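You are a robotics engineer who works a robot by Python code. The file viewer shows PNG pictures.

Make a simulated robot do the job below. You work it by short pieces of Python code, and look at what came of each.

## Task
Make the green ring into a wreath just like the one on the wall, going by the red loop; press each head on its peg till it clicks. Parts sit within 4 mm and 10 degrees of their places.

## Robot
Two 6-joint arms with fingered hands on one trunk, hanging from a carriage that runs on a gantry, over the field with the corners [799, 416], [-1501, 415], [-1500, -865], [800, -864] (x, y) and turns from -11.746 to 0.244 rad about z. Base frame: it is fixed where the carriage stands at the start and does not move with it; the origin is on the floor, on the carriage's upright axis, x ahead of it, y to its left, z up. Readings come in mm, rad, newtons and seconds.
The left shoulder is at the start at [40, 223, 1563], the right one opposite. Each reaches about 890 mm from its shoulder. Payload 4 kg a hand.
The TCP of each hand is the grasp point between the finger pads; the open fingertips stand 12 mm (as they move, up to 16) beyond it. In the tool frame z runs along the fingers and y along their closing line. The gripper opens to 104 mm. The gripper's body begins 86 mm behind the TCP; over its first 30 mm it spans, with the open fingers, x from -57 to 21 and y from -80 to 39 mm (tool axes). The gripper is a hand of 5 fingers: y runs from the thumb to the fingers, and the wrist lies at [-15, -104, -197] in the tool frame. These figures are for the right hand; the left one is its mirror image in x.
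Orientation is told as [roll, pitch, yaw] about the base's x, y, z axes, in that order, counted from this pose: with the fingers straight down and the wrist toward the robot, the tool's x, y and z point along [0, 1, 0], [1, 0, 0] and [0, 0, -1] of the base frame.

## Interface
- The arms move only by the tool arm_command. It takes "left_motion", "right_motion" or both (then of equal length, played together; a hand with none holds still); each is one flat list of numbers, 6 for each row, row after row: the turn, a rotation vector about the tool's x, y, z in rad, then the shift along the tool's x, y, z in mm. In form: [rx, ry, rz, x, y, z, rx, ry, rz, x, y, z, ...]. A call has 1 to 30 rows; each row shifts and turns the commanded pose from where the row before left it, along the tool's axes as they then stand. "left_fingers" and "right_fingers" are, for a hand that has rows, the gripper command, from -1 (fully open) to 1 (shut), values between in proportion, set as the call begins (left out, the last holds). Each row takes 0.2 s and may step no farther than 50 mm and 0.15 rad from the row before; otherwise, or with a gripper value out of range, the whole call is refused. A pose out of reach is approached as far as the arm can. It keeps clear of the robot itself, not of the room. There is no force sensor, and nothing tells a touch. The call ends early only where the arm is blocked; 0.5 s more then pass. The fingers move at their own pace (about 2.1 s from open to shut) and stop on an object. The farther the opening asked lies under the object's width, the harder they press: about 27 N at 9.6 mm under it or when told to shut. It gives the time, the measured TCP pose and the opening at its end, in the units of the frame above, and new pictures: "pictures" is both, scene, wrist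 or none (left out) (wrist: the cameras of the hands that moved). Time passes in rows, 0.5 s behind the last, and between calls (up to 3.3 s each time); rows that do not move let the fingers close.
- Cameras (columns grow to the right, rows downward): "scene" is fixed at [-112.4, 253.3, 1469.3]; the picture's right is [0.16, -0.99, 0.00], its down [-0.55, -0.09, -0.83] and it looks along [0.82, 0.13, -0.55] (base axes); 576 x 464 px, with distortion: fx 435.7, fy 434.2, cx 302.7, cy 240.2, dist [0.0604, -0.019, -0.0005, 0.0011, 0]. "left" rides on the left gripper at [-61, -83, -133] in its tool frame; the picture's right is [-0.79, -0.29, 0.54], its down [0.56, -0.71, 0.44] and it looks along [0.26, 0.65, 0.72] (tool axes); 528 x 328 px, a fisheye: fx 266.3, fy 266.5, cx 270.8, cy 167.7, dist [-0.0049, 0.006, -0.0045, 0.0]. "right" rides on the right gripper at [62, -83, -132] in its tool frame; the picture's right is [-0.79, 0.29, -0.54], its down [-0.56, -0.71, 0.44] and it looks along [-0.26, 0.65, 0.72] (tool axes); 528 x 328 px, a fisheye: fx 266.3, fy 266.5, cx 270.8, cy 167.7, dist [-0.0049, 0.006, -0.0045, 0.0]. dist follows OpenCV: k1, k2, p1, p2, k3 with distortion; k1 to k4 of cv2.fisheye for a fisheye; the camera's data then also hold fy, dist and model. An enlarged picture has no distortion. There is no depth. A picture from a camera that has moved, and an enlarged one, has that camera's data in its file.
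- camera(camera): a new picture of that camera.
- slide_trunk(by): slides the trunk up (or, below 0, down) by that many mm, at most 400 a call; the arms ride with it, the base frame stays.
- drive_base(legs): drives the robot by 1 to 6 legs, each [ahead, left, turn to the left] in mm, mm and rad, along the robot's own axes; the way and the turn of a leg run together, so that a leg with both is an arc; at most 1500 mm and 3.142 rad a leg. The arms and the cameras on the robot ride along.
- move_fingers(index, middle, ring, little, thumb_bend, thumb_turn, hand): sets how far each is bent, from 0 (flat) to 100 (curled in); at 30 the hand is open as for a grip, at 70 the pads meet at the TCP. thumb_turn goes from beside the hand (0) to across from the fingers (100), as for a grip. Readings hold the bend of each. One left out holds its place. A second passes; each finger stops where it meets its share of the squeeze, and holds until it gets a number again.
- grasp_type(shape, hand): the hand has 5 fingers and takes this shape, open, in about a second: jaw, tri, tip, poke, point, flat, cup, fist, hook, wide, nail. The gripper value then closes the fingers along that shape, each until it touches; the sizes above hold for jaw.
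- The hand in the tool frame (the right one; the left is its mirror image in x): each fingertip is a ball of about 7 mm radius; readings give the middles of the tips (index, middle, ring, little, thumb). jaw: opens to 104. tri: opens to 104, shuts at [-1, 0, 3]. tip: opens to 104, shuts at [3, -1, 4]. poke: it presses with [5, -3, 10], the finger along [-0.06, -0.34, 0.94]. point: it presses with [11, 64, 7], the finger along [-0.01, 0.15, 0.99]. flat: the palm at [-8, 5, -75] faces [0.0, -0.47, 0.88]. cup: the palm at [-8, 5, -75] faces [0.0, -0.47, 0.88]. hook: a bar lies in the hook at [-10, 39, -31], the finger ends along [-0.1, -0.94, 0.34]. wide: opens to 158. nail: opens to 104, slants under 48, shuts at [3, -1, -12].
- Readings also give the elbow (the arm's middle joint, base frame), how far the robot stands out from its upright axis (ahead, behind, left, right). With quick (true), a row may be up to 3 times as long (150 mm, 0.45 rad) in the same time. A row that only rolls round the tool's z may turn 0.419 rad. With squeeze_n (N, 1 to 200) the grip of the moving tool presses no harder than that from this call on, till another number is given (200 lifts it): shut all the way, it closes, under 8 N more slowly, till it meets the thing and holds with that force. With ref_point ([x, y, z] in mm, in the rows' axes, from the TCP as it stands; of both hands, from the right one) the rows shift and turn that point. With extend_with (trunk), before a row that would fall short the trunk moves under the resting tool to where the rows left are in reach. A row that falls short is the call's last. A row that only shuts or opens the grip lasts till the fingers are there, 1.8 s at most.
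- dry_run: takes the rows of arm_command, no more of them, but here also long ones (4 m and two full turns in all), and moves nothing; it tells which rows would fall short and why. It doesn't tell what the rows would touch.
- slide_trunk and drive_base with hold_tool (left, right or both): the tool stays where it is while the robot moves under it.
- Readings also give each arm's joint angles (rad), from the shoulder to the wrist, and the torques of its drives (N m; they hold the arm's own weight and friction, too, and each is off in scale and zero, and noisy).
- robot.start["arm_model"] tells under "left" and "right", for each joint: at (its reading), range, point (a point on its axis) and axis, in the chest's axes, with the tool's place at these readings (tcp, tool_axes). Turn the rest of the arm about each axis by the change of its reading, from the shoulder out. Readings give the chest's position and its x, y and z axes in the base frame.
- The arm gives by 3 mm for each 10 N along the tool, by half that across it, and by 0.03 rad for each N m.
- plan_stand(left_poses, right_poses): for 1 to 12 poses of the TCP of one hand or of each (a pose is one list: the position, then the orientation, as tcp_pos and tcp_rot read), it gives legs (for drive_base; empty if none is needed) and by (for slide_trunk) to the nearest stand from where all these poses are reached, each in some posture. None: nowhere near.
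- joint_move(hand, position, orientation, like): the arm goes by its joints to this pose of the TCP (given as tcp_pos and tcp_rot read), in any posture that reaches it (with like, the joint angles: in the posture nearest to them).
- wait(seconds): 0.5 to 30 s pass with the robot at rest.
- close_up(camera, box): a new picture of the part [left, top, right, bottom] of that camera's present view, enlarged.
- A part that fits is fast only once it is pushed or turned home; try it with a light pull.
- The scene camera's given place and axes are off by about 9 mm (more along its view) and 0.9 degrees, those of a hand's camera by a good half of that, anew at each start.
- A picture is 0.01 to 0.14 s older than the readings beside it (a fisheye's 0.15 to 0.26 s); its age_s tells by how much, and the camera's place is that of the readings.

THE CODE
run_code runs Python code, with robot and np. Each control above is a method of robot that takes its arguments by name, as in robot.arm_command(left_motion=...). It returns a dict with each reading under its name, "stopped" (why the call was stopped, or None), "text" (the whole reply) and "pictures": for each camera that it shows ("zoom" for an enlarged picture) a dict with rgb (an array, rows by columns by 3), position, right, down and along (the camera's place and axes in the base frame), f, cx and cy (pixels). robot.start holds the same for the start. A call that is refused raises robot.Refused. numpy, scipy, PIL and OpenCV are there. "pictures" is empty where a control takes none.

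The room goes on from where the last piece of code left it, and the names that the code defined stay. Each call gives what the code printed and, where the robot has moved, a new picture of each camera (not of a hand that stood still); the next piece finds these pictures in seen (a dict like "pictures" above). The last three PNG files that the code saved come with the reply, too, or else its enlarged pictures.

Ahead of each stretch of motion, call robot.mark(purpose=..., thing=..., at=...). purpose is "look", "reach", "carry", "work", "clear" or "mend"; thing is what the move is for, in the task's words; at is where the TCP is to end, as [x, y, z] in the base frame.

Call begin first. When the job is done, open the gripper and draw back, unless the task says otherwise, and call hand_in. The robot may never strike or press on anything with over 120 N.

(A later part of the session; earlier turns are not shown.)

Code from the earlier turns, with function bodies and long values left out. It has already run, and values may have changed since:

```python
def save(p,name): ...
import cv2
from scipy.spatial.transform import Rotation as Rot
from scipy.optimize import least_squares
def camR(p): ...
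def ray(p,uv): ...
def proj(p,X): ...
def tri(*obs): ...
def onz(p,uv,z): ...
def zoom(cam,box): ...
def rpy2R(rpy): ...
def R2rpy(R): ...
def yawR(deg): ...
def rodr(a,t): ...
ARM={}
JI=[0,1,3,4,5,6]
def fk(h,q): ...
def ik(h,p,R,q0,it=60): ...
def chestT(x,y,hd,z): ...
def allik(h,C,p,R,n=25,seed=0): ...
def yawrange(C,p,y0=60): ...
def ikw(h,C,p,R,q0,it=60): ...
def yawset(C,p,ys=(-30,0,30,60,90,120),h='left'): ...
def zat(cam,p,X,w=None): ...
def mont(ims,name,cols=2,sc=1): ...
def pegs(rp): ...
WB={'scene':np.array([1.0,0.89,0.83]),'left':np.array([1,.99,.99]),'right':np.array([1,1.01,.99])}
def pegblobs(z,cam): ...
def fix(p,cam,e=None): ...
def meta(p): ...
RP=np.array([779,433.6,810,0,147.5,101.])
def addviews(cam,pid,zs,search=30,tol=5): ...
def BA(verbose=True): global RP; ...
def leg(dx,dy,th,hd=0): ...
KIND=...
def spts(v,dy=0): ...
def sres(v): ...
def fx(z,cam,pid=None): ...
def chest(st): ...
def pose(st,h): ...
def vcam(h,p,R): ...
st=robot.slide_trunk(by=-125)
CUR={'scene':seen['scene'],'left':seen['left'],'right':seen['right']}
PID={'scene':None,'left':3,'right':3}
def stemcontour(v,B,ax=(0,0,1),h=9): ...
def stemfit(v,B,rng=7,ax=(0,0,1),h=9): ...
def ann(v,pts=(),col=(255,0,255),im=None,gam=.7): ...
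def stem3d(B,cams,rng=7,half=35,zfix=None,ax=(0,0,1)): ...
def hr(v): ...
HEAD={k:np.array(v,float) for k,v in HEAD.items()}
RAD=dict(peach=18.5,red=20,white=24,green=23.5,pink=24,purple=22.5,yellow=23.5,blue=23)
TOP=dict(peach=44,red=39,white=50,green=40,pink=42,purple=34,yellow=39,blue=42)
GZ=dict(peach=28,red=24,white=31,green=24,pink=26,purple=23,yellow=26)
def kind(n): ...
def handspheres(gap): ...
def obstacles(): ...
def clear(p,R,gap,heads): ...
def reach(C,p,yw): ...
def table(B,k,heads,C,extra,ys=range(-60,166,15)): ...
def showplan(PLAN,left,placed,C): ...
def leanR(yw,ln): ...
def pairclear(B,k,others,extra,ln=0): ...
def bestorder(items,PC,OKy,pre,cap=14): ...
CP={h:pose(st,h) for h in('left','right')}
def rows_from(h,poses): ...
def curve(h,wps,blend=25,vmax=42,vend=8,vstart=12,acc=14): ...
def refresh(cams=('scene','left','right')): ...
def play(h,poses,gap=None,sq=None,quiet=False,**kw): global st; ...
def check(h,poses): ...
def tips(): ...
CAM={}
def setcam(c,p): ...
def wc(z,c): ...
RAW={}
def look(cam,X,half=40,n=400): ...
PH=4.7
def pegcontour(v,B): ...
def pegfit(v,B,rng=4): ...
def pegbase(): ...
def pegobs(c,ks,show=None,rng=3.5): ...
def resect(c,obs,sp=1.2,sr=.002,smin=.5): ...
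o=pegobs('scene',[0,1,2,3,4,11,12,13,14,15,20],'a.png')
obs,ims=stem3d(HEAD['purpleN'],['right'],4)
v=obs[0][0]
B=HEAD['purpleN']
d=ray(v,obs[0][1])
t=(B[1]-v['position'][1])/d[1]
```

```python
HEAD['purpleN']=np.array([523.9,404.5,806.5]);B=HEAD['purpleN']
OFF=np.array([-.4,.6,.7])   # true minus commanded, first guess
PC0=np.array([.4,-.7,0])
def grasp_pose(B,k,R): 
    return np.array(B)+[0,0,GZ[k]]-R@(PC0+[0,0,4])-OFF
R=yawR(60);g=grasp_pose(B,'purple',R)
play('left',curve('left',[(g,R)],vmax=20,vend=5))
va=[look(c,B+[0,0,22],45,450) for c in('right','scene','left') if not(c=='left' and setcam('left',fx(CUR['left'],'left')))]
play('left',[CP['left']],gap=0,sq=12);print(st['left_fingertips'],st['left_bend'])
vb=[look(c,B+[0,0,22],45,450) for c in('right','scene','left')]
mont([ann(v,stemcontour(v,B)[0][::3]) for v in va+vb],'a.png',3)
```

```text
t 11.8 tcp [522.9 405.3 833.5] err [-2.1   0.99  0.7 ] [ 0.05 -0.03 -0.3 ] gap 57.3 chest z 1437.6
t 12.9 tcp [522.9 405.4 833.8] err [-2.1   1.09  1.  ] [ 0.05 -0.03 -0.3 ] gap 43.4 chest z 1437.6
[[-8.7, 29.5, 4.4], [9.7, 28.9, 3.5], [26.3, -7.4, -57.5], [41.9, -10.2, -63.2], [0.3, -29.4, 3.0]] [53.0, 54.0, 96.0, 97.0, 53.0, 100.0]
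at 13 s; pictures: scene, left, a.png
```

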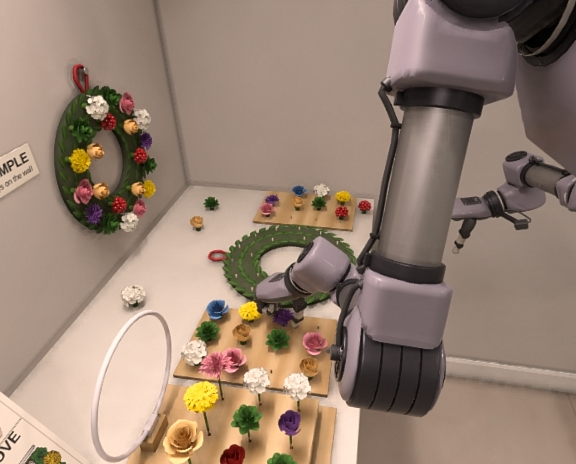

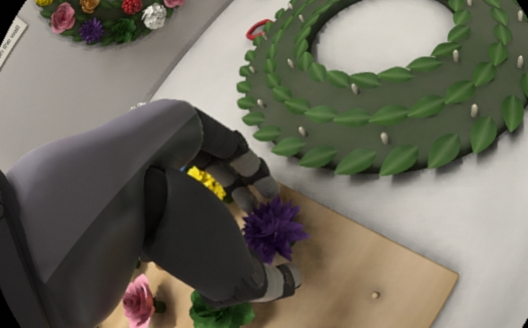

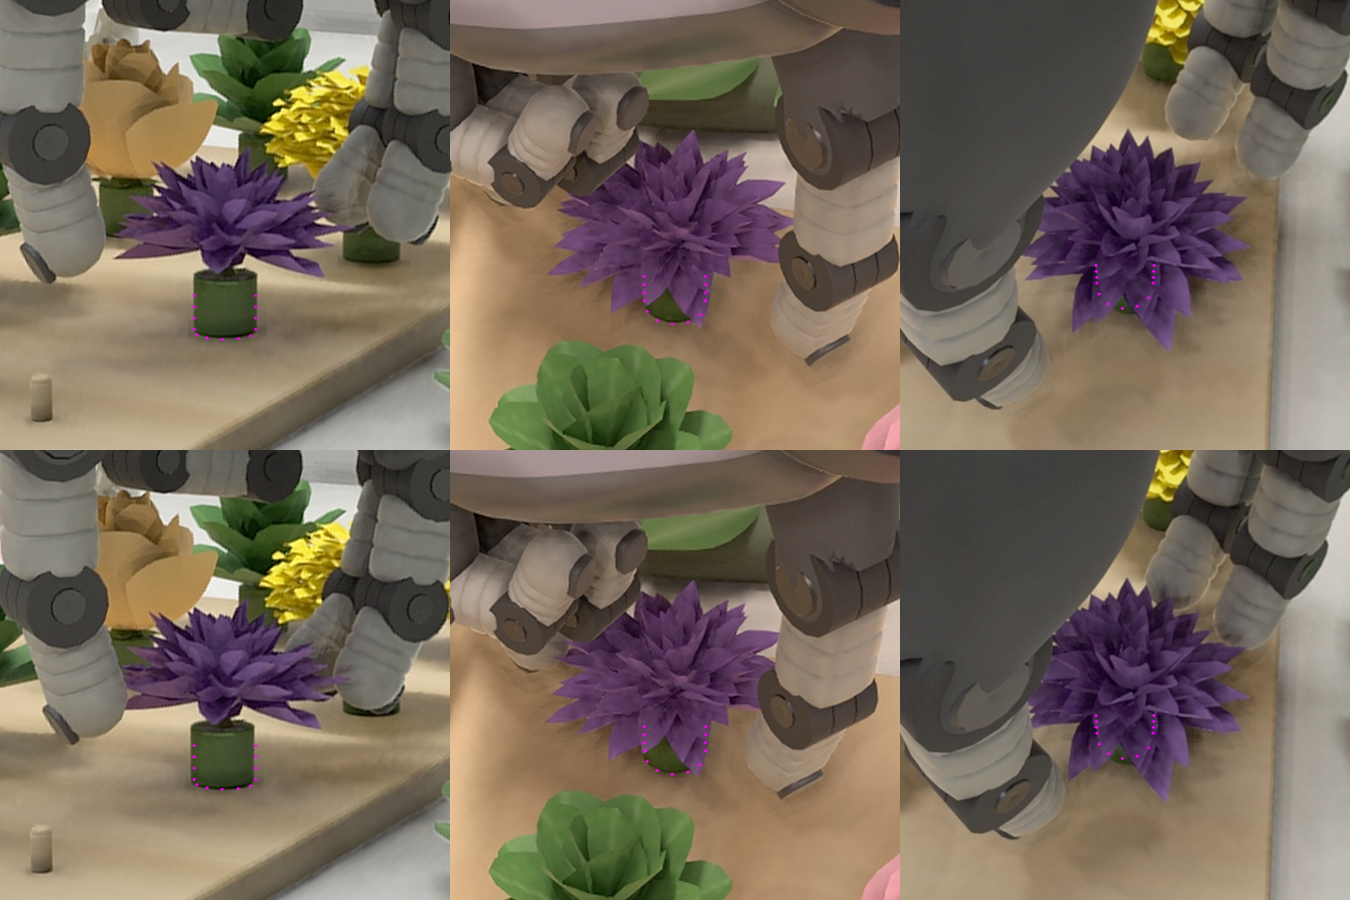

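```python
HELD={}
def hold(B): p,R=CP['left'];HELD['s']=R.T@(np.array(B)-p);HELD['ax']=R.T@np.array([0,0,1.])
def stem_now(): p,R=CP['left'];return p+R@HELD['s']
def tcp_for(S,R): return np.array(S)-R@HELD['s']
hold(B+[-.4,-.2,0]);k=4;T=pegbase()[k];print(T)
R=yawR(60);ps=curve('left',[(CP['left'][0]+[0,0,42],R),(tcp_for(T+[0,0,36],R),R),(tcp_for(T+[0,0,16],R),R)],blend=14,vmax=30,vstart=6,vend=6);print(check('left',ps))
robot.mark(purpose='carry',thing='purple head',at=list(tcp_for(T,R)))
play('left',ps)
obs,ims=stem3d(stem_now(),['right','scene'],6);print(stem_now(),tri(*obs))
setcam('left',fx(CUR['left'],'left'));v=look('left',stem_now()+[0,0,14],35,350);ims.append(ann(v,stemcontour(v,stem_now())[0][::3]))
mont(ims,'a.png',3,1.3)
```

```text
[610.63 373.05 814.01]
ok rows 7 margin 0.41 j6 0.91 dq 0.09
t 14.7 tcp [612.3 373.7 855.9] err [ 0.17  0.64 -0.41] [ 0.08  0.02 -0.3 ] gap 40.8 chest z 1437.6
   right off [ 2.05 -5.45] score 1.08
   scene off [4.25 1.1 ] score 0.48
[610.63 373.05 830.01] (array([611.19, 369.93, 833.41]), [3.9, 3.9])
at 15 s; pictures: scene, left, a.png
```

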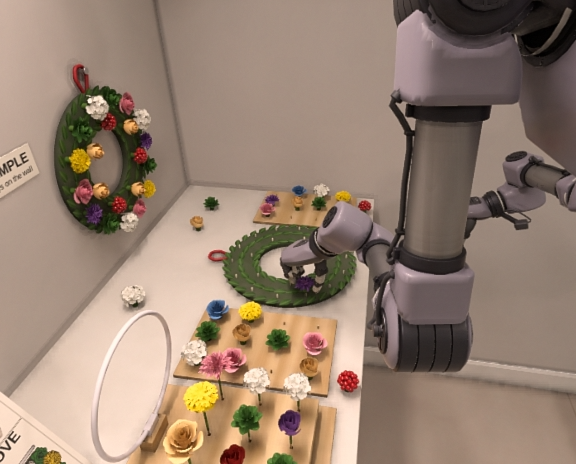

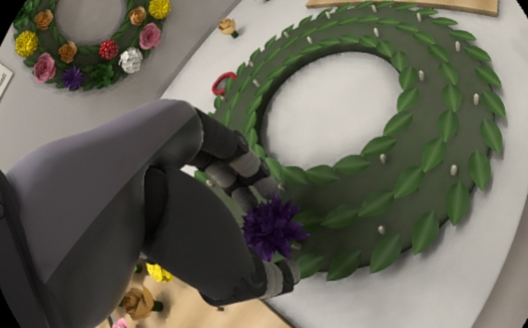

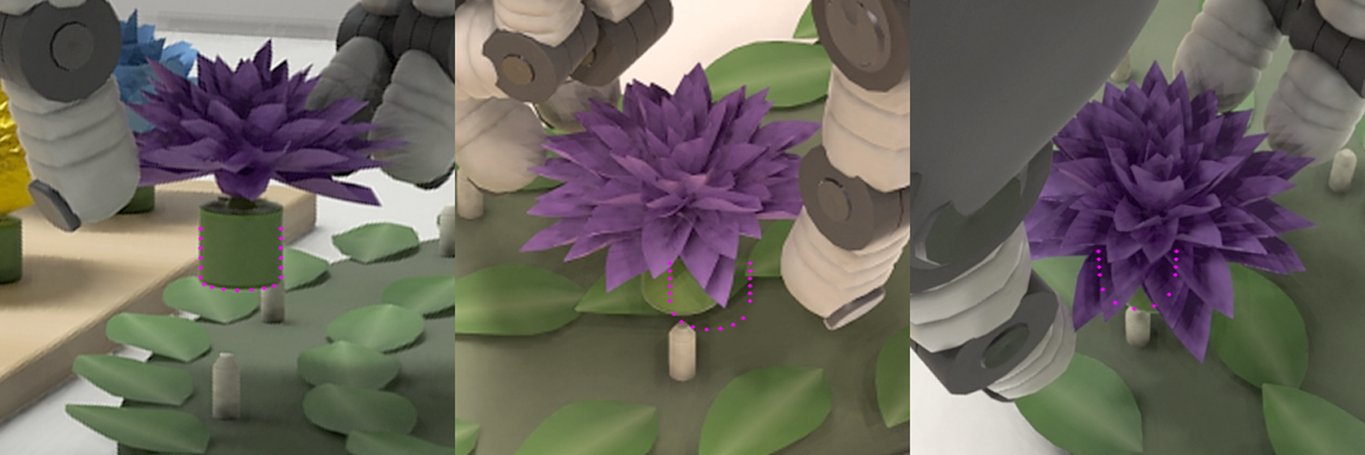

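```python
print(st['left_fingertips'],st['left_bend'])
S=stem_now()+[1.9,.7,5.6];ims=[]
for c in('scene','left','right'):
    v=look(c,S,20,500);ims.append(ann(v,np.vstack([stemcontour(v,S)[0][::3],proj(v,[T,T+[0,0,10]])]),gam=.55))
mont(ims,'a.png',3)
```

```text
[[-7.3, 28.3, 3.9], [10.1, 27.8, 3.6], [27.2, -5.3, -65.0], [42.9, -8.5, -70.0], [0.3, -29.4, 3.0]] [54.0, 54.0, 100.0, 100.0, 55.0, 100.0]
at 15 s; pictures: a.png
```

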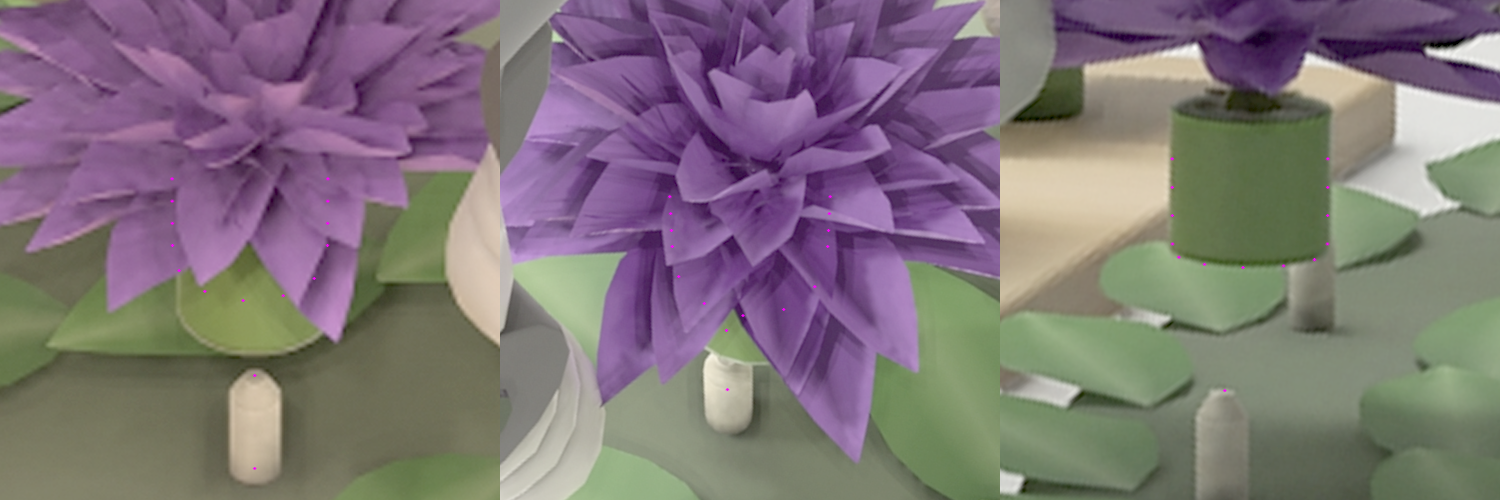

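```python
print(RAW['right']['age_s'],RAW['left']['age_s'],RAW['scene']['age_s'])
play('left',[CP['left']])
S=stem_now();ims=[]
setcam('left',fx(CUR['left'],'left'))
for c in('scene','left','right'):
    v=look(c,S,20,500);uv,ct,s=stemfit(v,S,4);print(c,(uv-proj(v,S))*v['mm'],s);ims.append(ann(v,np.vstack([stemcontour(v,S)[0][::2],proj(v,[T,T+[0,0,10]])]),gam=.55))
mont(ims,'a.png',3)
print(RAW['right']['position'],st['right_tcp_pos'])
```

```text
0.217 0.179 0.025
t 15.0 tcp [612.6 373.7 856. ] err [ 0.47  0.64 -0.31] [ 0.05 -0.03 -0.3 ] gap 40.8 chest z 1437.6
scene [4.2  0.85] 0.47997367371900784
left [-0.55 -0.35] 0.23762977135103455
right [2.75 0.6 ] 1.0173034762081348
[773.  -64.1 941.2] [809.7, 79.7, 865.2]
at 15 s; pictures: scene, a.png
```

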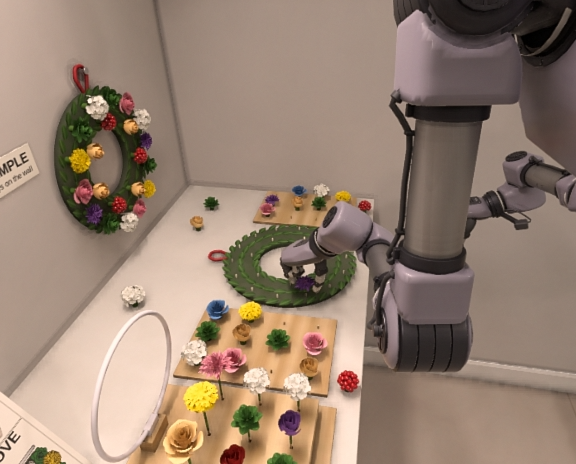

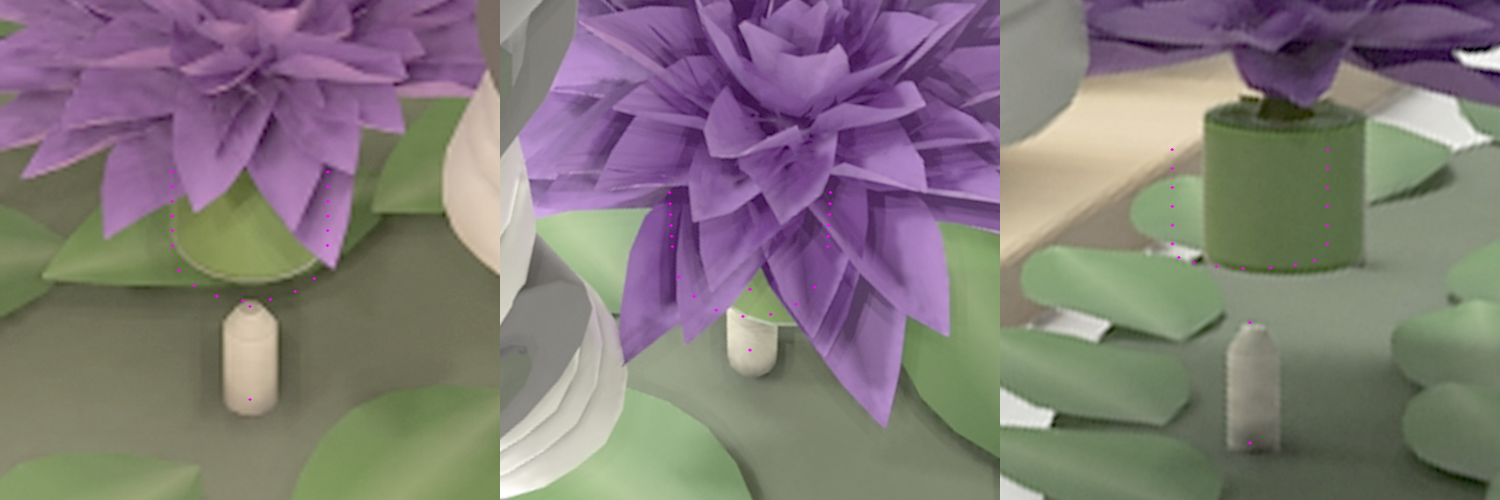

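```python
def stemfit(v,B,rng=7,ax=(0,0,1),h=9):
    im=cv2.GaussianBlur(v['rgb'].astype(np.float32)/WB[v['cam']].astype(np.float32),(0,0),.2/v['mm']);L=np.log(im+12)
    u,n=stemcontour(v,B,ax,h);k=.45/v['mm']
    gr=((im[...,1]>im[...,0]*1.12)&(im[...,1]>im[...,2]*1.35)&(im[...,1]<125)).astype(np.float32)
    def sc(g):
        p=u[None]+g[:,None]
        f=lambda I,q:cv2.remap(I,q[...,0].astype(np.float32),q[...,1].astype(np.float32),cv2.INTER_LINEAR)
        a,b,c=f(L,p+k*n),f(L,p),f(L,p-k*n);e=np.minimum(np.linalg.norm(a-c,axis=2)+.5*np.linalg.norm(b-(a+c)/2,axis=2),.8)
        t=np.c_[n[:,1],-n[:,0]]*k;et=np.linalg.norm(f(L,p+t)-f(L,p-t),axis=2);e=np.sqrt(np.maximum(e-et,0))
        return (e*(.1+.9*f(gr,p-2.5*k*n))).mean(1)
    s=np.arange(-rng,rng+.01,.2)/v['mm'];g=np.array(np.meshgrid(s,s)).reshape(2,-1).T;g0=g[sc(g).argmax()]
    s=np.arange(-.3,.31,.05)/v['mm'];g=g0+np.array(np.meshgrid(s,s)).reshape(2,-1).T;S=sc(g);g0=g[S.argmax()]
    return proj(v,B)+g0,u+g0,float(S.max())
def meas(): return pose(st,'left')
def setheld(S): p,R=meas();HELD['s']=CP['left'][1].T@(np.array(S)-p)
def stem_now(): return meas()[0]+CP['left'][1]@HELD['s']
def shift(d,still=1,n=1,**kw):
    p,R=CP['left'];play('left',[(p+np.array(d,float)*(i+1)/n,R) for i in range(n)]+[(p+np.array(d,float),R)]*still,**kw)
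def see(S,T=None,cams=('right','scene','left'),rng=3,half=22,name='a.png'):
    ims=[];out={};setcam('left',fx(CUR['left'],'left'))
    for c in cams:
        v=look(c,S+[0,0,4],half,440);uv,ct,s=stemfit(v,S,rng);out[c]=(v,uv,s);print('  ',c,'off',(uv-proj(v,S))*v['mm'],round(s,2))
        im=ann(v,ct[::2],gam=.55)
        if T is not None:im=ann(v,proj(v,[T,T+[0,0,10]]),(0,255,255),im)
        ims.append(im)
    mont(ims,name,3);return out
setheld(T+[2.6,.4,15.7]);print(HELD['s'])
shift([-2.6,-.4,-3.5]);S=stem_now();print(S-T);o=see(S,T)
```

```text
[-0.67  0.1  26.29]
t 15.7 tcp [610.7 374.5 852.7] err [ 1.17  1.84 -0.11] [ 0.05 -0.03 -0.3 ] gap 40.8 chest z 1437.6
[ 0.7  1.2 12.4]
   right off [-0.6 -0.3] 0.82
   scene off [0.  0.8] 0.32
   left off [0.25 0.95] 0.11
at 16 s; pictures: scene, left, a.png
```

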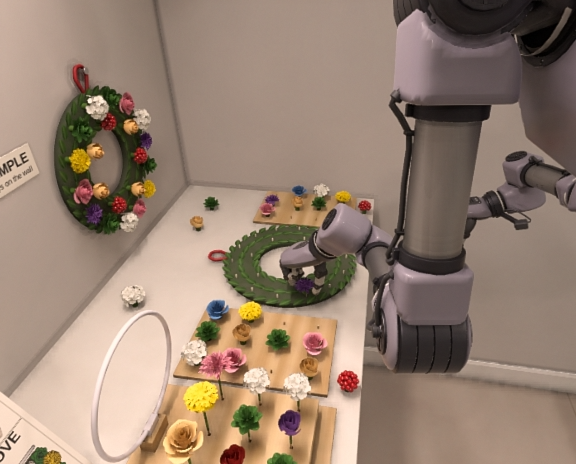

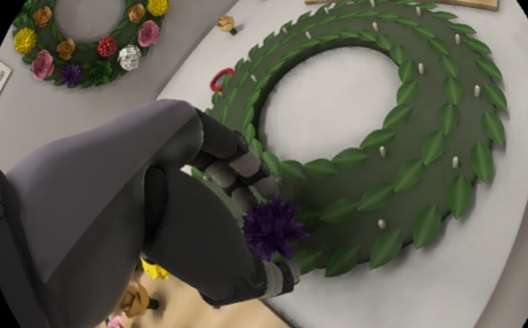

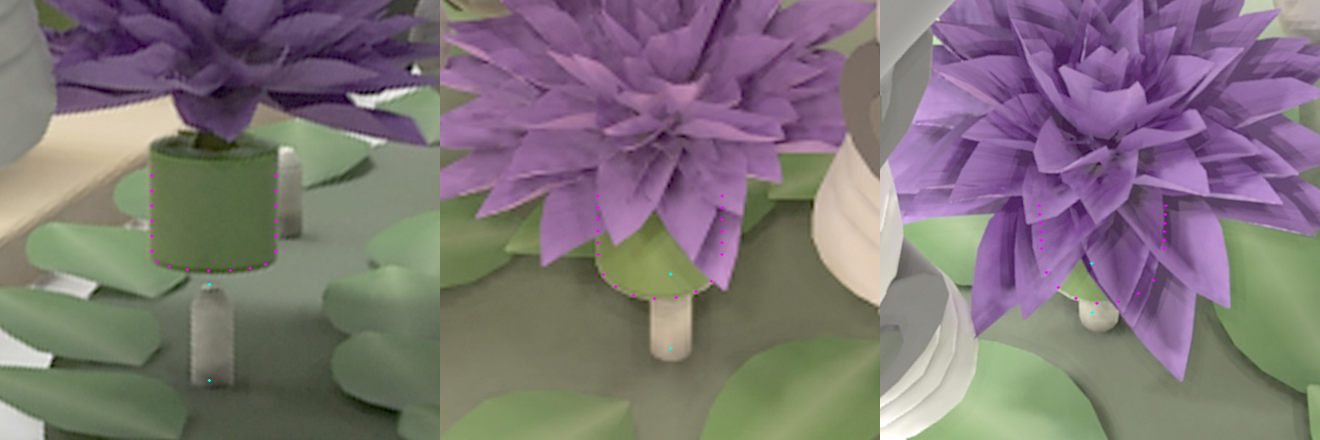

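```python
robot.mark(purpose='work',thing='purple head onto its peg',at=list(tcp_for(T,CP['left'][1])))
p,R=CP['left'];q0=np.array(st['left_joint torques']);z0=meas()[0]
play('left',[(p+[.2,-1.1,-d],R) for d in(1,3,5.5,8,8)])
S=stem_now();print(S-T,np.array(st['left_joint torques'])-q0,st['left_fingertips']);o=see(S,T)
```

```text
t 16.9 tcp [609.7 373.1 844.4] err [-0.03  1.54 -0.41] [ 0.15 -0.09 -0.3 ] gap 40.7 chest z 1437.6
[-0.3 -0.2  4.1] [ 0.65 -0.69 -0.01 -0.11  0.04 -0.09 -0.07] [[-7.3, 28.3, 3.9], [10.1, 27.8, 3.6], [27.2, -5.3, -65.0], [42.9, -8.5, -70.0], [-0.1, -29.0, 3.4]]
   right off [ 0.  -1.7] 0.67
   scene off [0.2 0.4] 0.35
   left off [0.85 1.35] 0.15
at 17 s; pictures: scene, left, a.png
```

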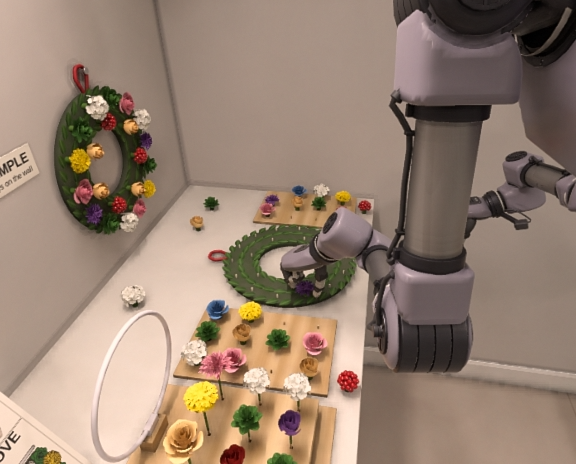

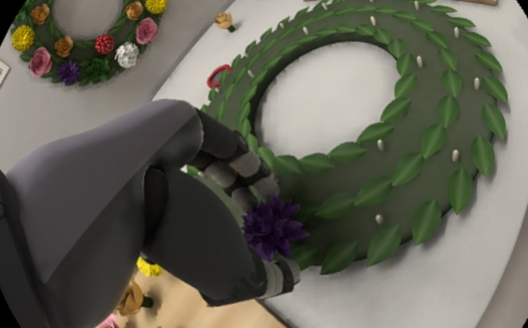

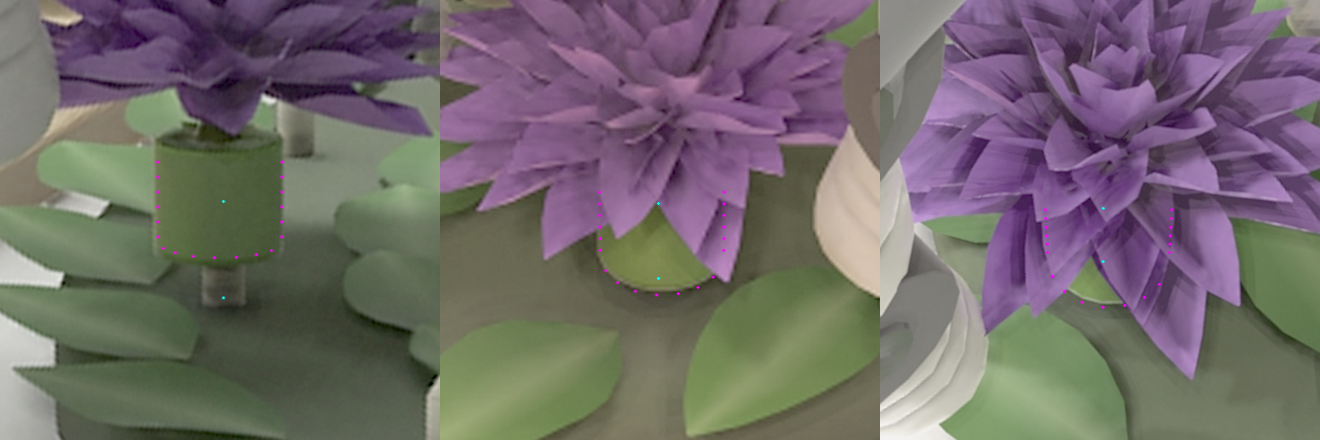

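```python
SR=6.35
p,R=CP['left'];q0=np.array(st['left_joint torques'])
play('left',[(p+[0,0,-d],R) for d in(2.5,5,7,7,7)])
S=stem_now();print(S-T,np.array(st['left_joint torques'])-q0,st['left_fingertips']);o=see(T,T)
```

```text
t 18.0 tcp [611.1 373.6 840. ] err [1.37 2.04 2.19] [ 0.14 -0.21 -0.3 ] gap 40.8 chest z 1437.7
[ 1.1  0.3 -0.3] [-1.82  0.05  0.02 -2.03  0.38 -0.23 -0.03] [[-7.3, 28.3, 3.9], [10.1, 27.8, 3.6], [27.2, -5.3, -65.0], [42.9, -8.5, -70.0], [-0.1, -29.0, 3.4]]
   right off [ 0.45 -0.4 ] 0.58
   scene off [0.15 0.6 ] 0.28
   left off [3.1 2.4] 0.12
at 18 s; pictures: scene, left, a.png
```

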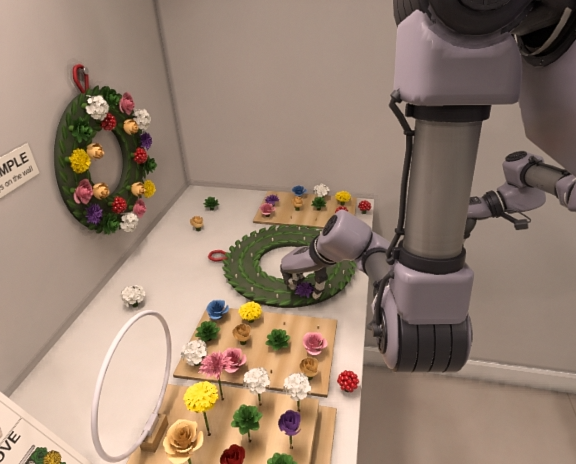

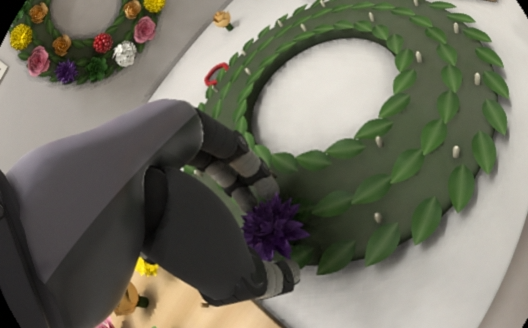

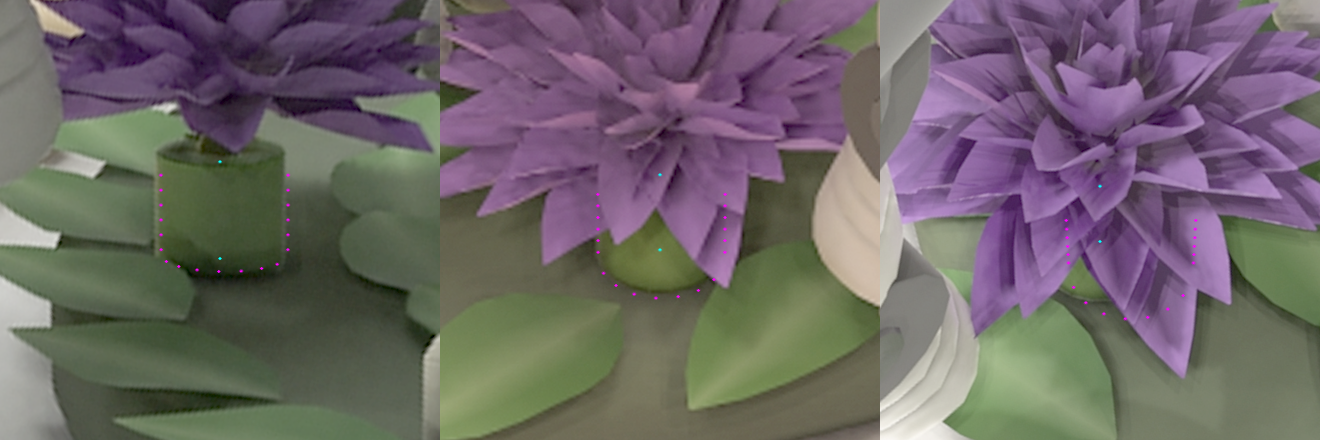

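```python
p,R=CP['left']
play('left',[(p+[0,0,d],R) for d in(3,5.5,5.5,5.5)])
S=stem_now();print(S-T,np.array(st['left_joint torques'])-q0,st['left_fingertips']);o=see(T,T)
for x in pegobs('right',[3,5,6,7,8,16,17]):print(x[0],round(x[2],2),x[3])
```

```text
t 18.9 tcp [608.9 372.1 843.8] err [-0.83  0.54  0.49] [ 0.05 -0.03 -0.3 ] gap 40.6 chest z 1437.6
[-1.1 -1.2  3.5] [ 0.23  0.73 -0.01  1.43 -0.1  -0.03 -0.03] [[-7.3, 28.3, 3.9], [10.1, 27.8, 3.6], [27.2, -5.3, -65.0], [42.9, -8.5, -70.0], [-0.1, -29.0, 3.4]]
   right off [-0.75 -2.9 ] 0.59
   scene off [ 1.15 -0.8 ] 0.28
   left off [2.4 2.2] 0.12
3 0.25 [2.84 1.96]
5 0.76 [-1.08 -2.2 ]
6 0.73 [-0.92 -1.96]
7 0.79 [-0.72 -1.48]
8 0.73 [-0.64 -1.04]
16 0.33 [-1.   -1.96]
17 0.54 [-0.96 -1.68]
at 19 s; pictures: scene, left, a.png
```

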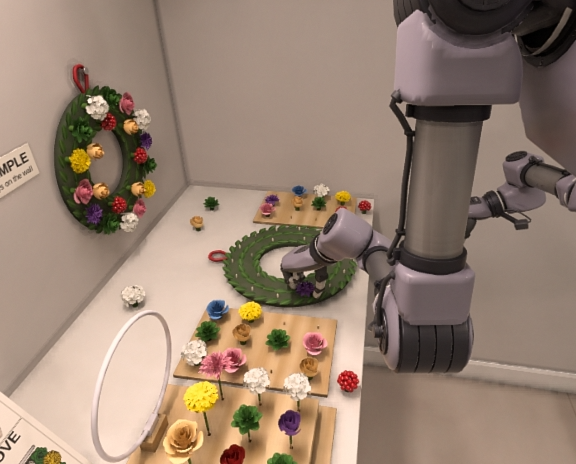

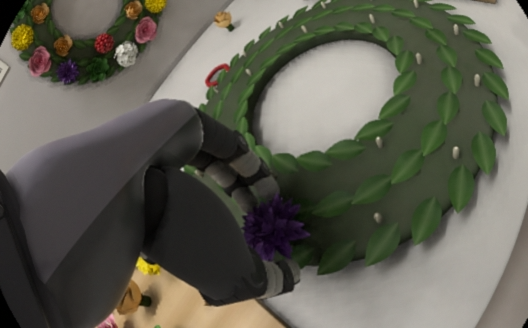

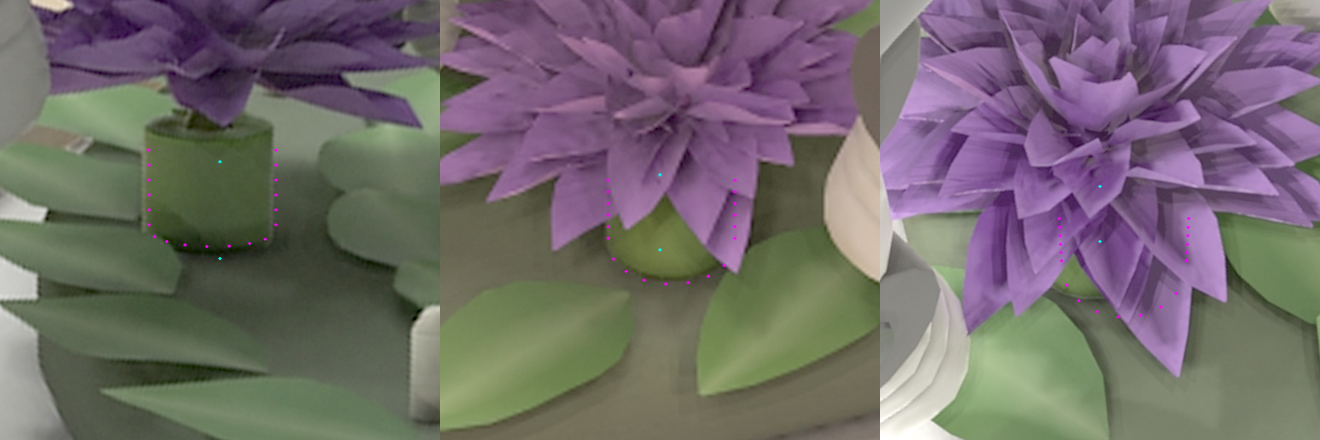

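```python
robot.mark(purpose='clear',thing='purple head',at=list(CP['left'][0]+[0,0,45]))
p,R=CP['left'];play('left',[(p+[.5,.5,-3.2],R)],quiet=True)
p,R=CP['left'];play('left',[(p,R),(p,R)]+curve('left',[(p+[0,0,50],R)],vstart=6,vend=15),gap=54)
PLACED=[4];del HEAD['purpleN']
def segd(a,b,c,d):
    t=np.linspace(0,1,25)[:,None];X=c+t*(d-c);u=b-a;s=np.clip((X-a)@u/(u@u),0,1);return np.linalg.norm(X-a-s[:,None]*u,axis=1).min()
def vis(S,p,R,gap,cam,q=None):
    a=np.array(S,float);b=CAM[cam][0];Sp=handspheres(gap);c=p+Sp[:,:3]@R.T;u=b-a;s=np.clip((c-a)@u/(u@u),0,1)
    d=(np.linalg.norm(c-a-s[:,None]*u,axis=1)-Sp[:,3]).min()
    if q is not None:
        C=chest(st);P=fk('left',q)[2]@C[1].T+C[0]
        d=min(d,segd(a,b,P[1],P[3])-48,segd(a,b,P[3],P[5])-45,segd(a,b,P[3],P[4])-70,segd(a,b,P[1],P[1]+1)-80)
    return d
def ikq(p,R,C=None):
    C=C or chest(st);hd=np.arctan2(C[1][1,0],C[1][0,0]);rg=ARM['left']['rng'];yw=np.arctan2(R[1,1],R[0,1])
    q,ok=ikw('left',C,p,R,[-0.17,0.4,0,1.69,0,-1.01,yw-hd],30)
    return q if ok and np.minimum(q-rg[:,0],rg[:,1]-q)[JI].min()>.06 and q[5]<-.25 else None
def opts(n,k,ln=0,ys=range(-60,151,10),C=None):
    kd=kind(n);PB=pegbase();L=[[],[],[],[]]
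    for y in ys:
        R=leanR(y,ln);p=HEAD[n]+[0,0,GZ[kd]]-4*R[:,2];d1,d2=clear(p,R,2*RAD[kd]+10,[(kind(a),b) for a,b in HEAD.items() if a!=n])
        ok=ikq(p,R,C) is not None and ikq(p+[0,0,65],R,C) is not None;L[0].append('%3d%s'%(min(d2,99),' ' if ok else 'x'));L[1].append('%3d '%min(d1,99))
        p=PB[k]+[0,0,GZ[kd]]-4*R[:,2];d1,d2=clear(p,R,2*RAD[kd]+8,[(KIND[j],PB[j]) for j in PLACED]);q=ikq(p+[0,0,14],R,C);ok=q is not None and ikq(p+[0,0,65],R,C) is not None
        L[2].append('%3d%s'%(min(d2,99),' ' if ok else 'x'));L[3].append('%3d '%min(99,vis(PB[k]+[0,0,15],p+[0,0,14],R,2*RAD[kd]-3,'scene',q if C is None else None)))
    print('yaw   ',''.join('%3d '%y for y in ys))
    for a,l in zip(('pick  ','tall  ','place ','scene '),L):print(a,''.join(l))
opts('peachN2',16)
```

```text
t 21.7 tcp [608.9 374.3 891.2] err [-1.33  2.24  1.09] [-0.01 -0.13 -0.3 ] gap 54.4 chest z 1437.6
yaw    -60 -50 -40 -30 -20 -10   0  10  20  30  40  50  60  70  80  90 100 110 120 130 140 150 
pick    12x  7x  2x -1x -2x -2x  0x -2x -3x -1x  1   5  10  15  13  13  15  18  22  16  11   6x
tall    20  19  17  19  18  16  16  17  14  12  13  15  12   8   7   9   6   0   0   1   7  15 
place    9  15  20  24  20  14   9   4   0  -3  -6  -7  -6  -4   0   4   9  14  19  24  21x 15x
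scene  -20 -25 -32 -40 -49 -61 -61 -41 -19   0   5   9  12  16  18  17  17  15  14  10   6   2
at 22 s; pictures: scene, left
```

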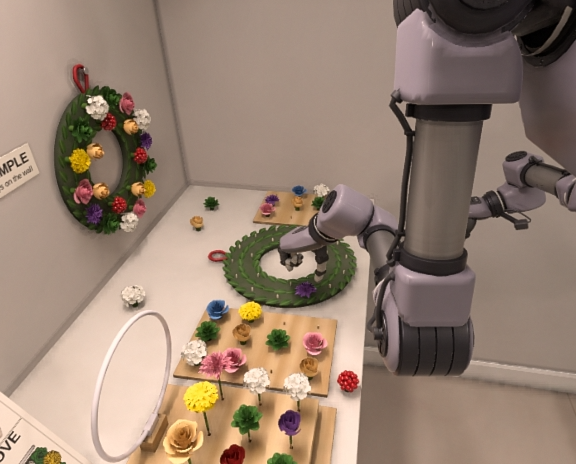

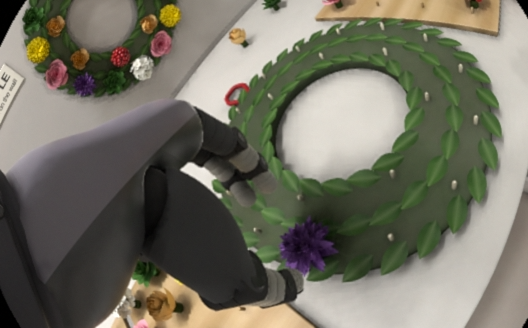

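```python
OFF=np.array([-.6,1.2,.4]);PC0=np.array([.5,-.4,0])
def goto_pick(n,yw,ln=0,gap=None,zt=None,stop_above=False,via=()):
    kd=kind(n);R=leanR(yw,ln);g=grasp_pose(HEAD[n],kd,R);gap=gap or 2*RAD[kd]+11
    zt=zt or max(CP['left'][0][2],g[2]+55);up=np.array([g[0],g[1],zt])
    w=list(via)+[(up,R)]+([] if stop_above else [(g,R)])
    ps=curve('left',w,blend=16,vend=4,vstart=12);c=check('left',ps);oth=[(kind(a),b) for a,b in HEAD.items() if a!=n]+[(KIND[j],pegbase()[j]) for j in PLACED]
    cl=np.array([clear(p,R_,gap,oth) for p,R_ in ps]).min(0);own=min(clear(p,R_,gap,[(kd,HEAD[n])])[1] for p,R_ in ps);print(c,'clear',cl,'own',round(own,1))
    assert c.startswith('ok') and cl[0]>2 and cl[1]>1
    robot.mark(purpose='reach',thing=kd+' head',at=[float(x) for x in g]);play('left',ps+[ps[-1]],gap=gap)
def view3(X,B=None,half=45,name='a.png',cams=('right','scene','left')):
    setcam('left',fx(CUR['left'],'left'));ims=[]
    for c in cams:
        v=look(c,X,half,440);im=ann(v,proj(v,tips()),(0,255,255),gam=.7)
        if B is not None:im=ann(v,stemcontour(v,B)[0][::3],im=im)
        ims.append(im)
    mont(ims,name,3)
n='peachN2';obs,_=stem3d(HEAD[n],['right','scene'],3);print(tri(*obs),HEAD[n])
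```

```text
right off [0.65 0.45] score 0.64
   scene off [-0.15 -0.75] score 0.25
(array([399.04, 330.98, 806.06]), [0.2, 0.2]) [398.1 330.8 806.3]
at 22 s; pictures: 190_zoom.png, 191_zoom.png
```

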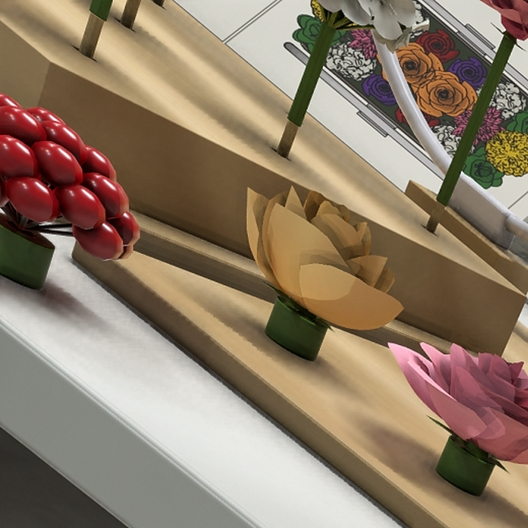

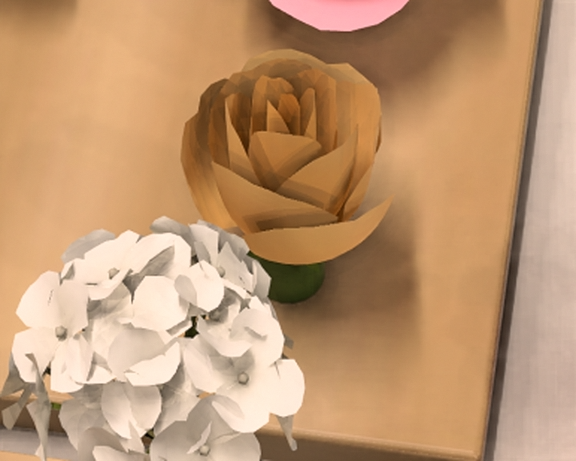

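```python
HEAD[n]=np.array([399,331.1,806.3]);goto_pick(n,70,10,gap=51);view3(HEAD[n]+[0,0,25],HEAD[n])
```

```text
ok rows 9 margin 0.30 j6 0.96 dq 0.09 clear [20.08 11.38] own 6.6
t 23.8 tcp [401.5 332.2 836.4] err [ 0.65  2.33 -1.35] [ 0.21  0.07 -0.1 ] gap 51.0 chest z 1437.6
at 24 s; pictures: scene, left, a.png
```

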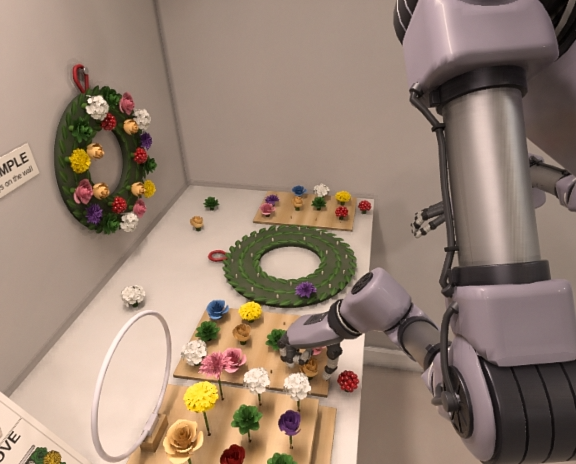

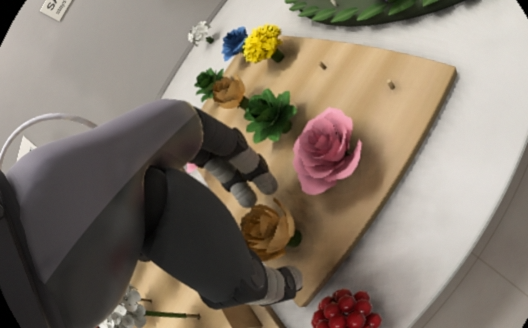

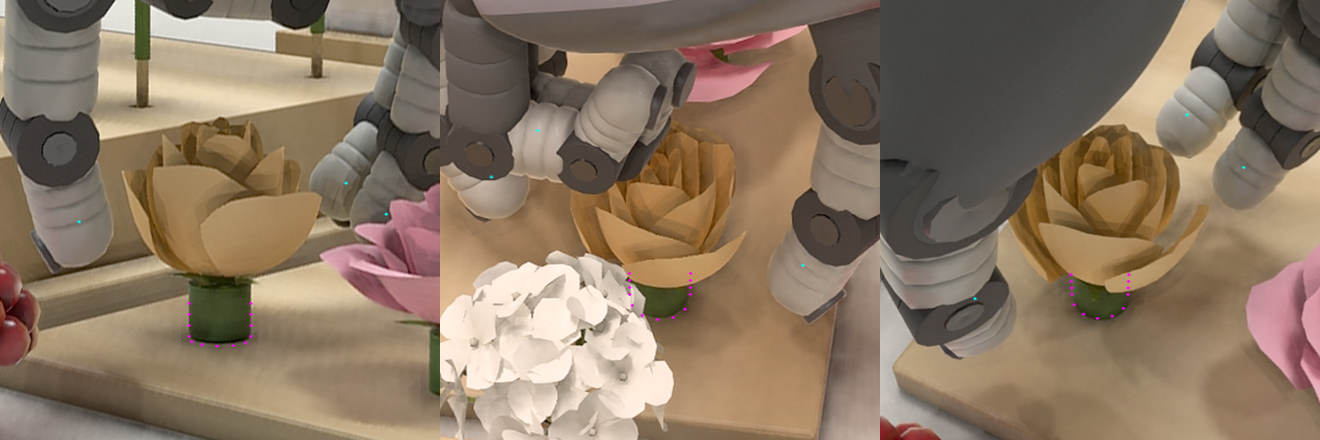

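```python
def close(n,sq=12,corr=True):
    p,R=CP['left'];kd=kind(n);want=HEAD[n]+[0,0,GZ[kd]]-R@(PC0+[0,0,4]);d=(want-meas()[0])*.7
    if np.linalg.norm(d)<1.2 or not corr:d*=0
    play('left',[(p+d,R)]*3,gap=0,sq=sq);print(np.array(st['left_fingertips'])[[0,1,4]].tolist())
close(n);view3(HEAD[n]+[0,0,25],HEAD[n])
```

```text
t 25.0 tcp [400.2 330.8 839. ] err [0.22 1.72 0.02] [ 0.21  0.07 -0.1 ] gap 33.5 chest z 1437.6
[[-7.0, 22.2, 3.9], [10.1, 20.9, 3.8], [-0.1, -26.2, 2.3]]
at 25 s; pictures: scene, left, a.png
```

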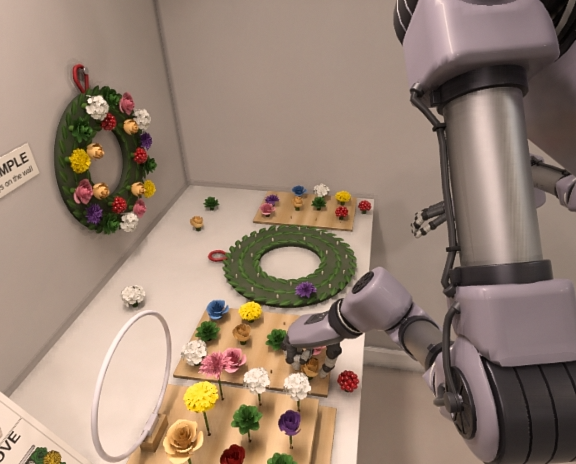

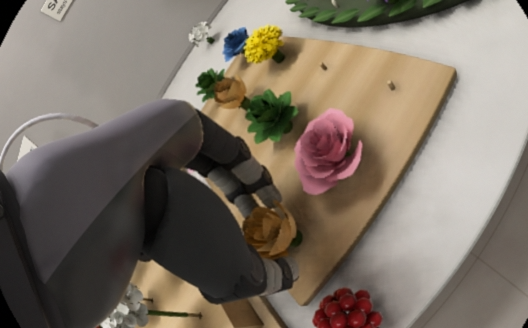

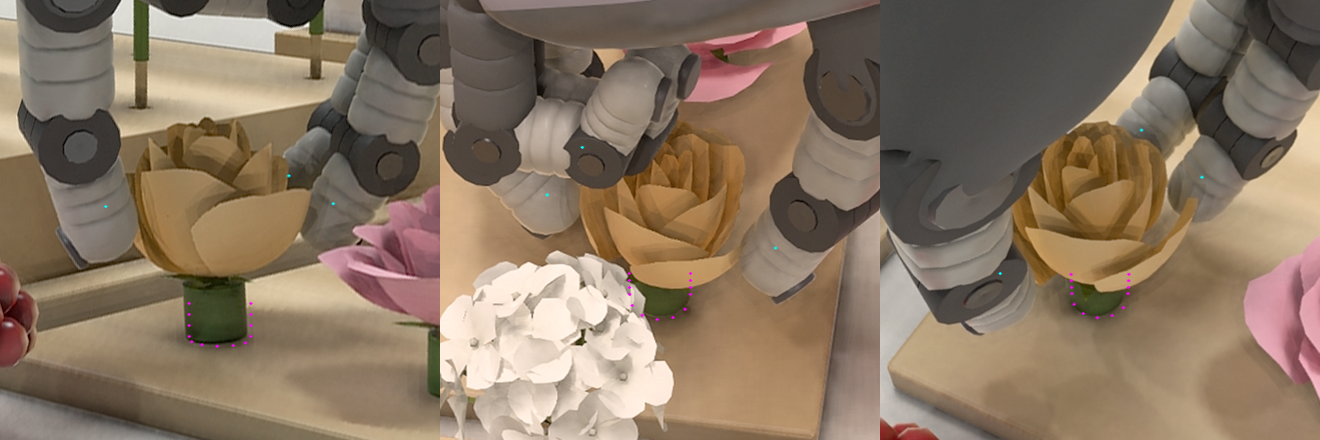

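```python
def fitring(ks=None,show=None,cams=('right','scene')):
    global RP
    ks=[k for k in range(21) if k not in PLACED] if ks is None else ks
    O=[(c,)+x for c in cams for x in pegobs(c,ks,rng=3.5) if x[2]>.5]
    def res(e):
        rp=RP.copy();rp[[0,1,3]]+=e;PB=pegs(rp)-[0,0,PH];r=[]
        for c,k,d,s,_ in O:
            s1=np.cross(d,[0,0,1]);s1/=np.linalg.norm(s1);s2=np.cross(d,s1);w=PB[k]-CAM[c][0];r+=[w@s1,.6*(w@s2)]
        return np.r_[r,e*.03]
    e=least_squares(res,np.zeros(3),loss='cauchy',f_scale=.25);RP=RP.copy();RP[[0,1,3]]+=e.x
    print('ring moved',e.x,'n',[sum(o[0]==c for o in O) for c in cams],'med res',round(float(np.median(np.abs(e.fun))),2))
def carry(n,k,yw,ln=0,hov=15,zs=None,via=()):
    kd=kind(n);T=pegbase()[k];R=leanR(yw,ln);p0,R0_=CP['left'];s0=stem_now();err=np.array([0,1.4,0])
    oth=[(kind(a),b) for a,b in HEAD.items() if a!=n]+[(KIND[j],pegbase()[j]) for j in PLACED]
    def stemclear(ps):
        d=99
        for p,R_ in ps:
            s=p+R_@HELD['s']
            for k2,b in oth:
                dh=np.hypot(*(s-b)[:2])-RAD[k2];dv=s[2]-b[2]-TOP[k2]
                d=min(d,max(dh-6.5,dv),max(dh-RAD[kd],dv+12))
        return d
    for z in ([zs] if zs else range(845,890,5)):
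        w=[(p0+[0,0,z-s0[2]],R0_)]+list(via)+[(tcp_for([T[0],T[1],z],R)-err,R),(tcp_for(T+[0,0,hov],R)-err,R)]
        ps=curve('left',w,blend=14,vend=5,vstart=6);fine=curve('left',w,blend=14,vend=3,vstart=3,vmax=42,acc=.3)
        sc=stemclear(fine);cl=np.array([clear(p,R_,2*RAD[kd]-2,oth) for p,R_ in fine]).min(0)
        if sc>5 and cl[1]>3:break
    c=check('left',ps);print(c,'z',z,'clear',cl,round(sc,1));assert c.startswith('ok') and cl[0]>2 and cl[1]>1 and sc>3
    robot.mark(purpose='carry',thing=kd+' head',at=[float(x) for x in tcp_for(T,R)]);play('left',ps+[ps[-1]]*2)
def align(k,cams=('right','scene'),rng=4.5):
    """stem against peg in the same views"""
    T=pegbase()[k];S=stem_now();A=[];b=[];ims=[];setcam('left',fx(CUR['left'],'left'))
    for c in ('right','scene','left'):
        v=look(c,(S+T)/2+[0,0,8],24,440);uv,ct,s=stemfit(v,S,rng);uvp,cp,sp=pegfit(v,T,2.5)
        ds=(uv-proj(v,S))*v['mm'];dp=(uvp-proj(v,T))*v['mm'];print('  ',c,'stem',ds,round(s,2),'peg',dp,round(sp,2))
        ims.append(ann(v,cp[::3],(0,255,255),ann(v,ct[::2],gam=.6)))
        if c in cams and s>.2:
            if sp<.4 or np.abs(dp).max()>1.2:dp*=0
            w=1 if c=='right' else .8
            A+=[v['right']*w,v['down']*w*.6];b+=[(ds[0]-dp[0])*w,(ds[1]-dp[1])*w*.6]
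    A=np.vstack(A+[np.eye(3)*.15]);b=np.r_[b,0,0,0];d=np.linalg.lstsq(A,b,rcond=None)[0];mont(ims,'a.png',3)
    print('stem-peg',S+d-T,'vs reading',d,'res',(A@d-b)[:-3]);return S+d
fitring()
setheld(HEAD[n]+[-.5,0,0]);carry(n,16,115,10);S=align(16)
```

```text
ring moved [-0.62 -0.52  0.09] n [8, 20] med res 0.04
ok rows 11 margin 0.23 j6 0.98 dq 0.16 z 855 clear [19.13 12.27] 6.7
t 27.8 tcp [645.7 413.  862.7] err [1.04 0.85 0.99] [-0.18  0.26  0.05] gap 30.3 chest z 1437.6
   right stem [-0.2  -0.05] 0.74 peg [0.32 0.16] 0.53
   scene stem [ 2.15 -0.2 ] 0.7 peg [ 0.   -0.04] 0.84
   left stem [ 0.3  -1.15] 0.33 peg [1.96 1.44] 0.46
stem-peg [ 1.07 -2.66 16.6 ] vs reading [ 0.03 -2.11  0.61] res [ 0.    0.04 -0.07 -0.03]
at 28 s; pictures: scene, left, a.png
```

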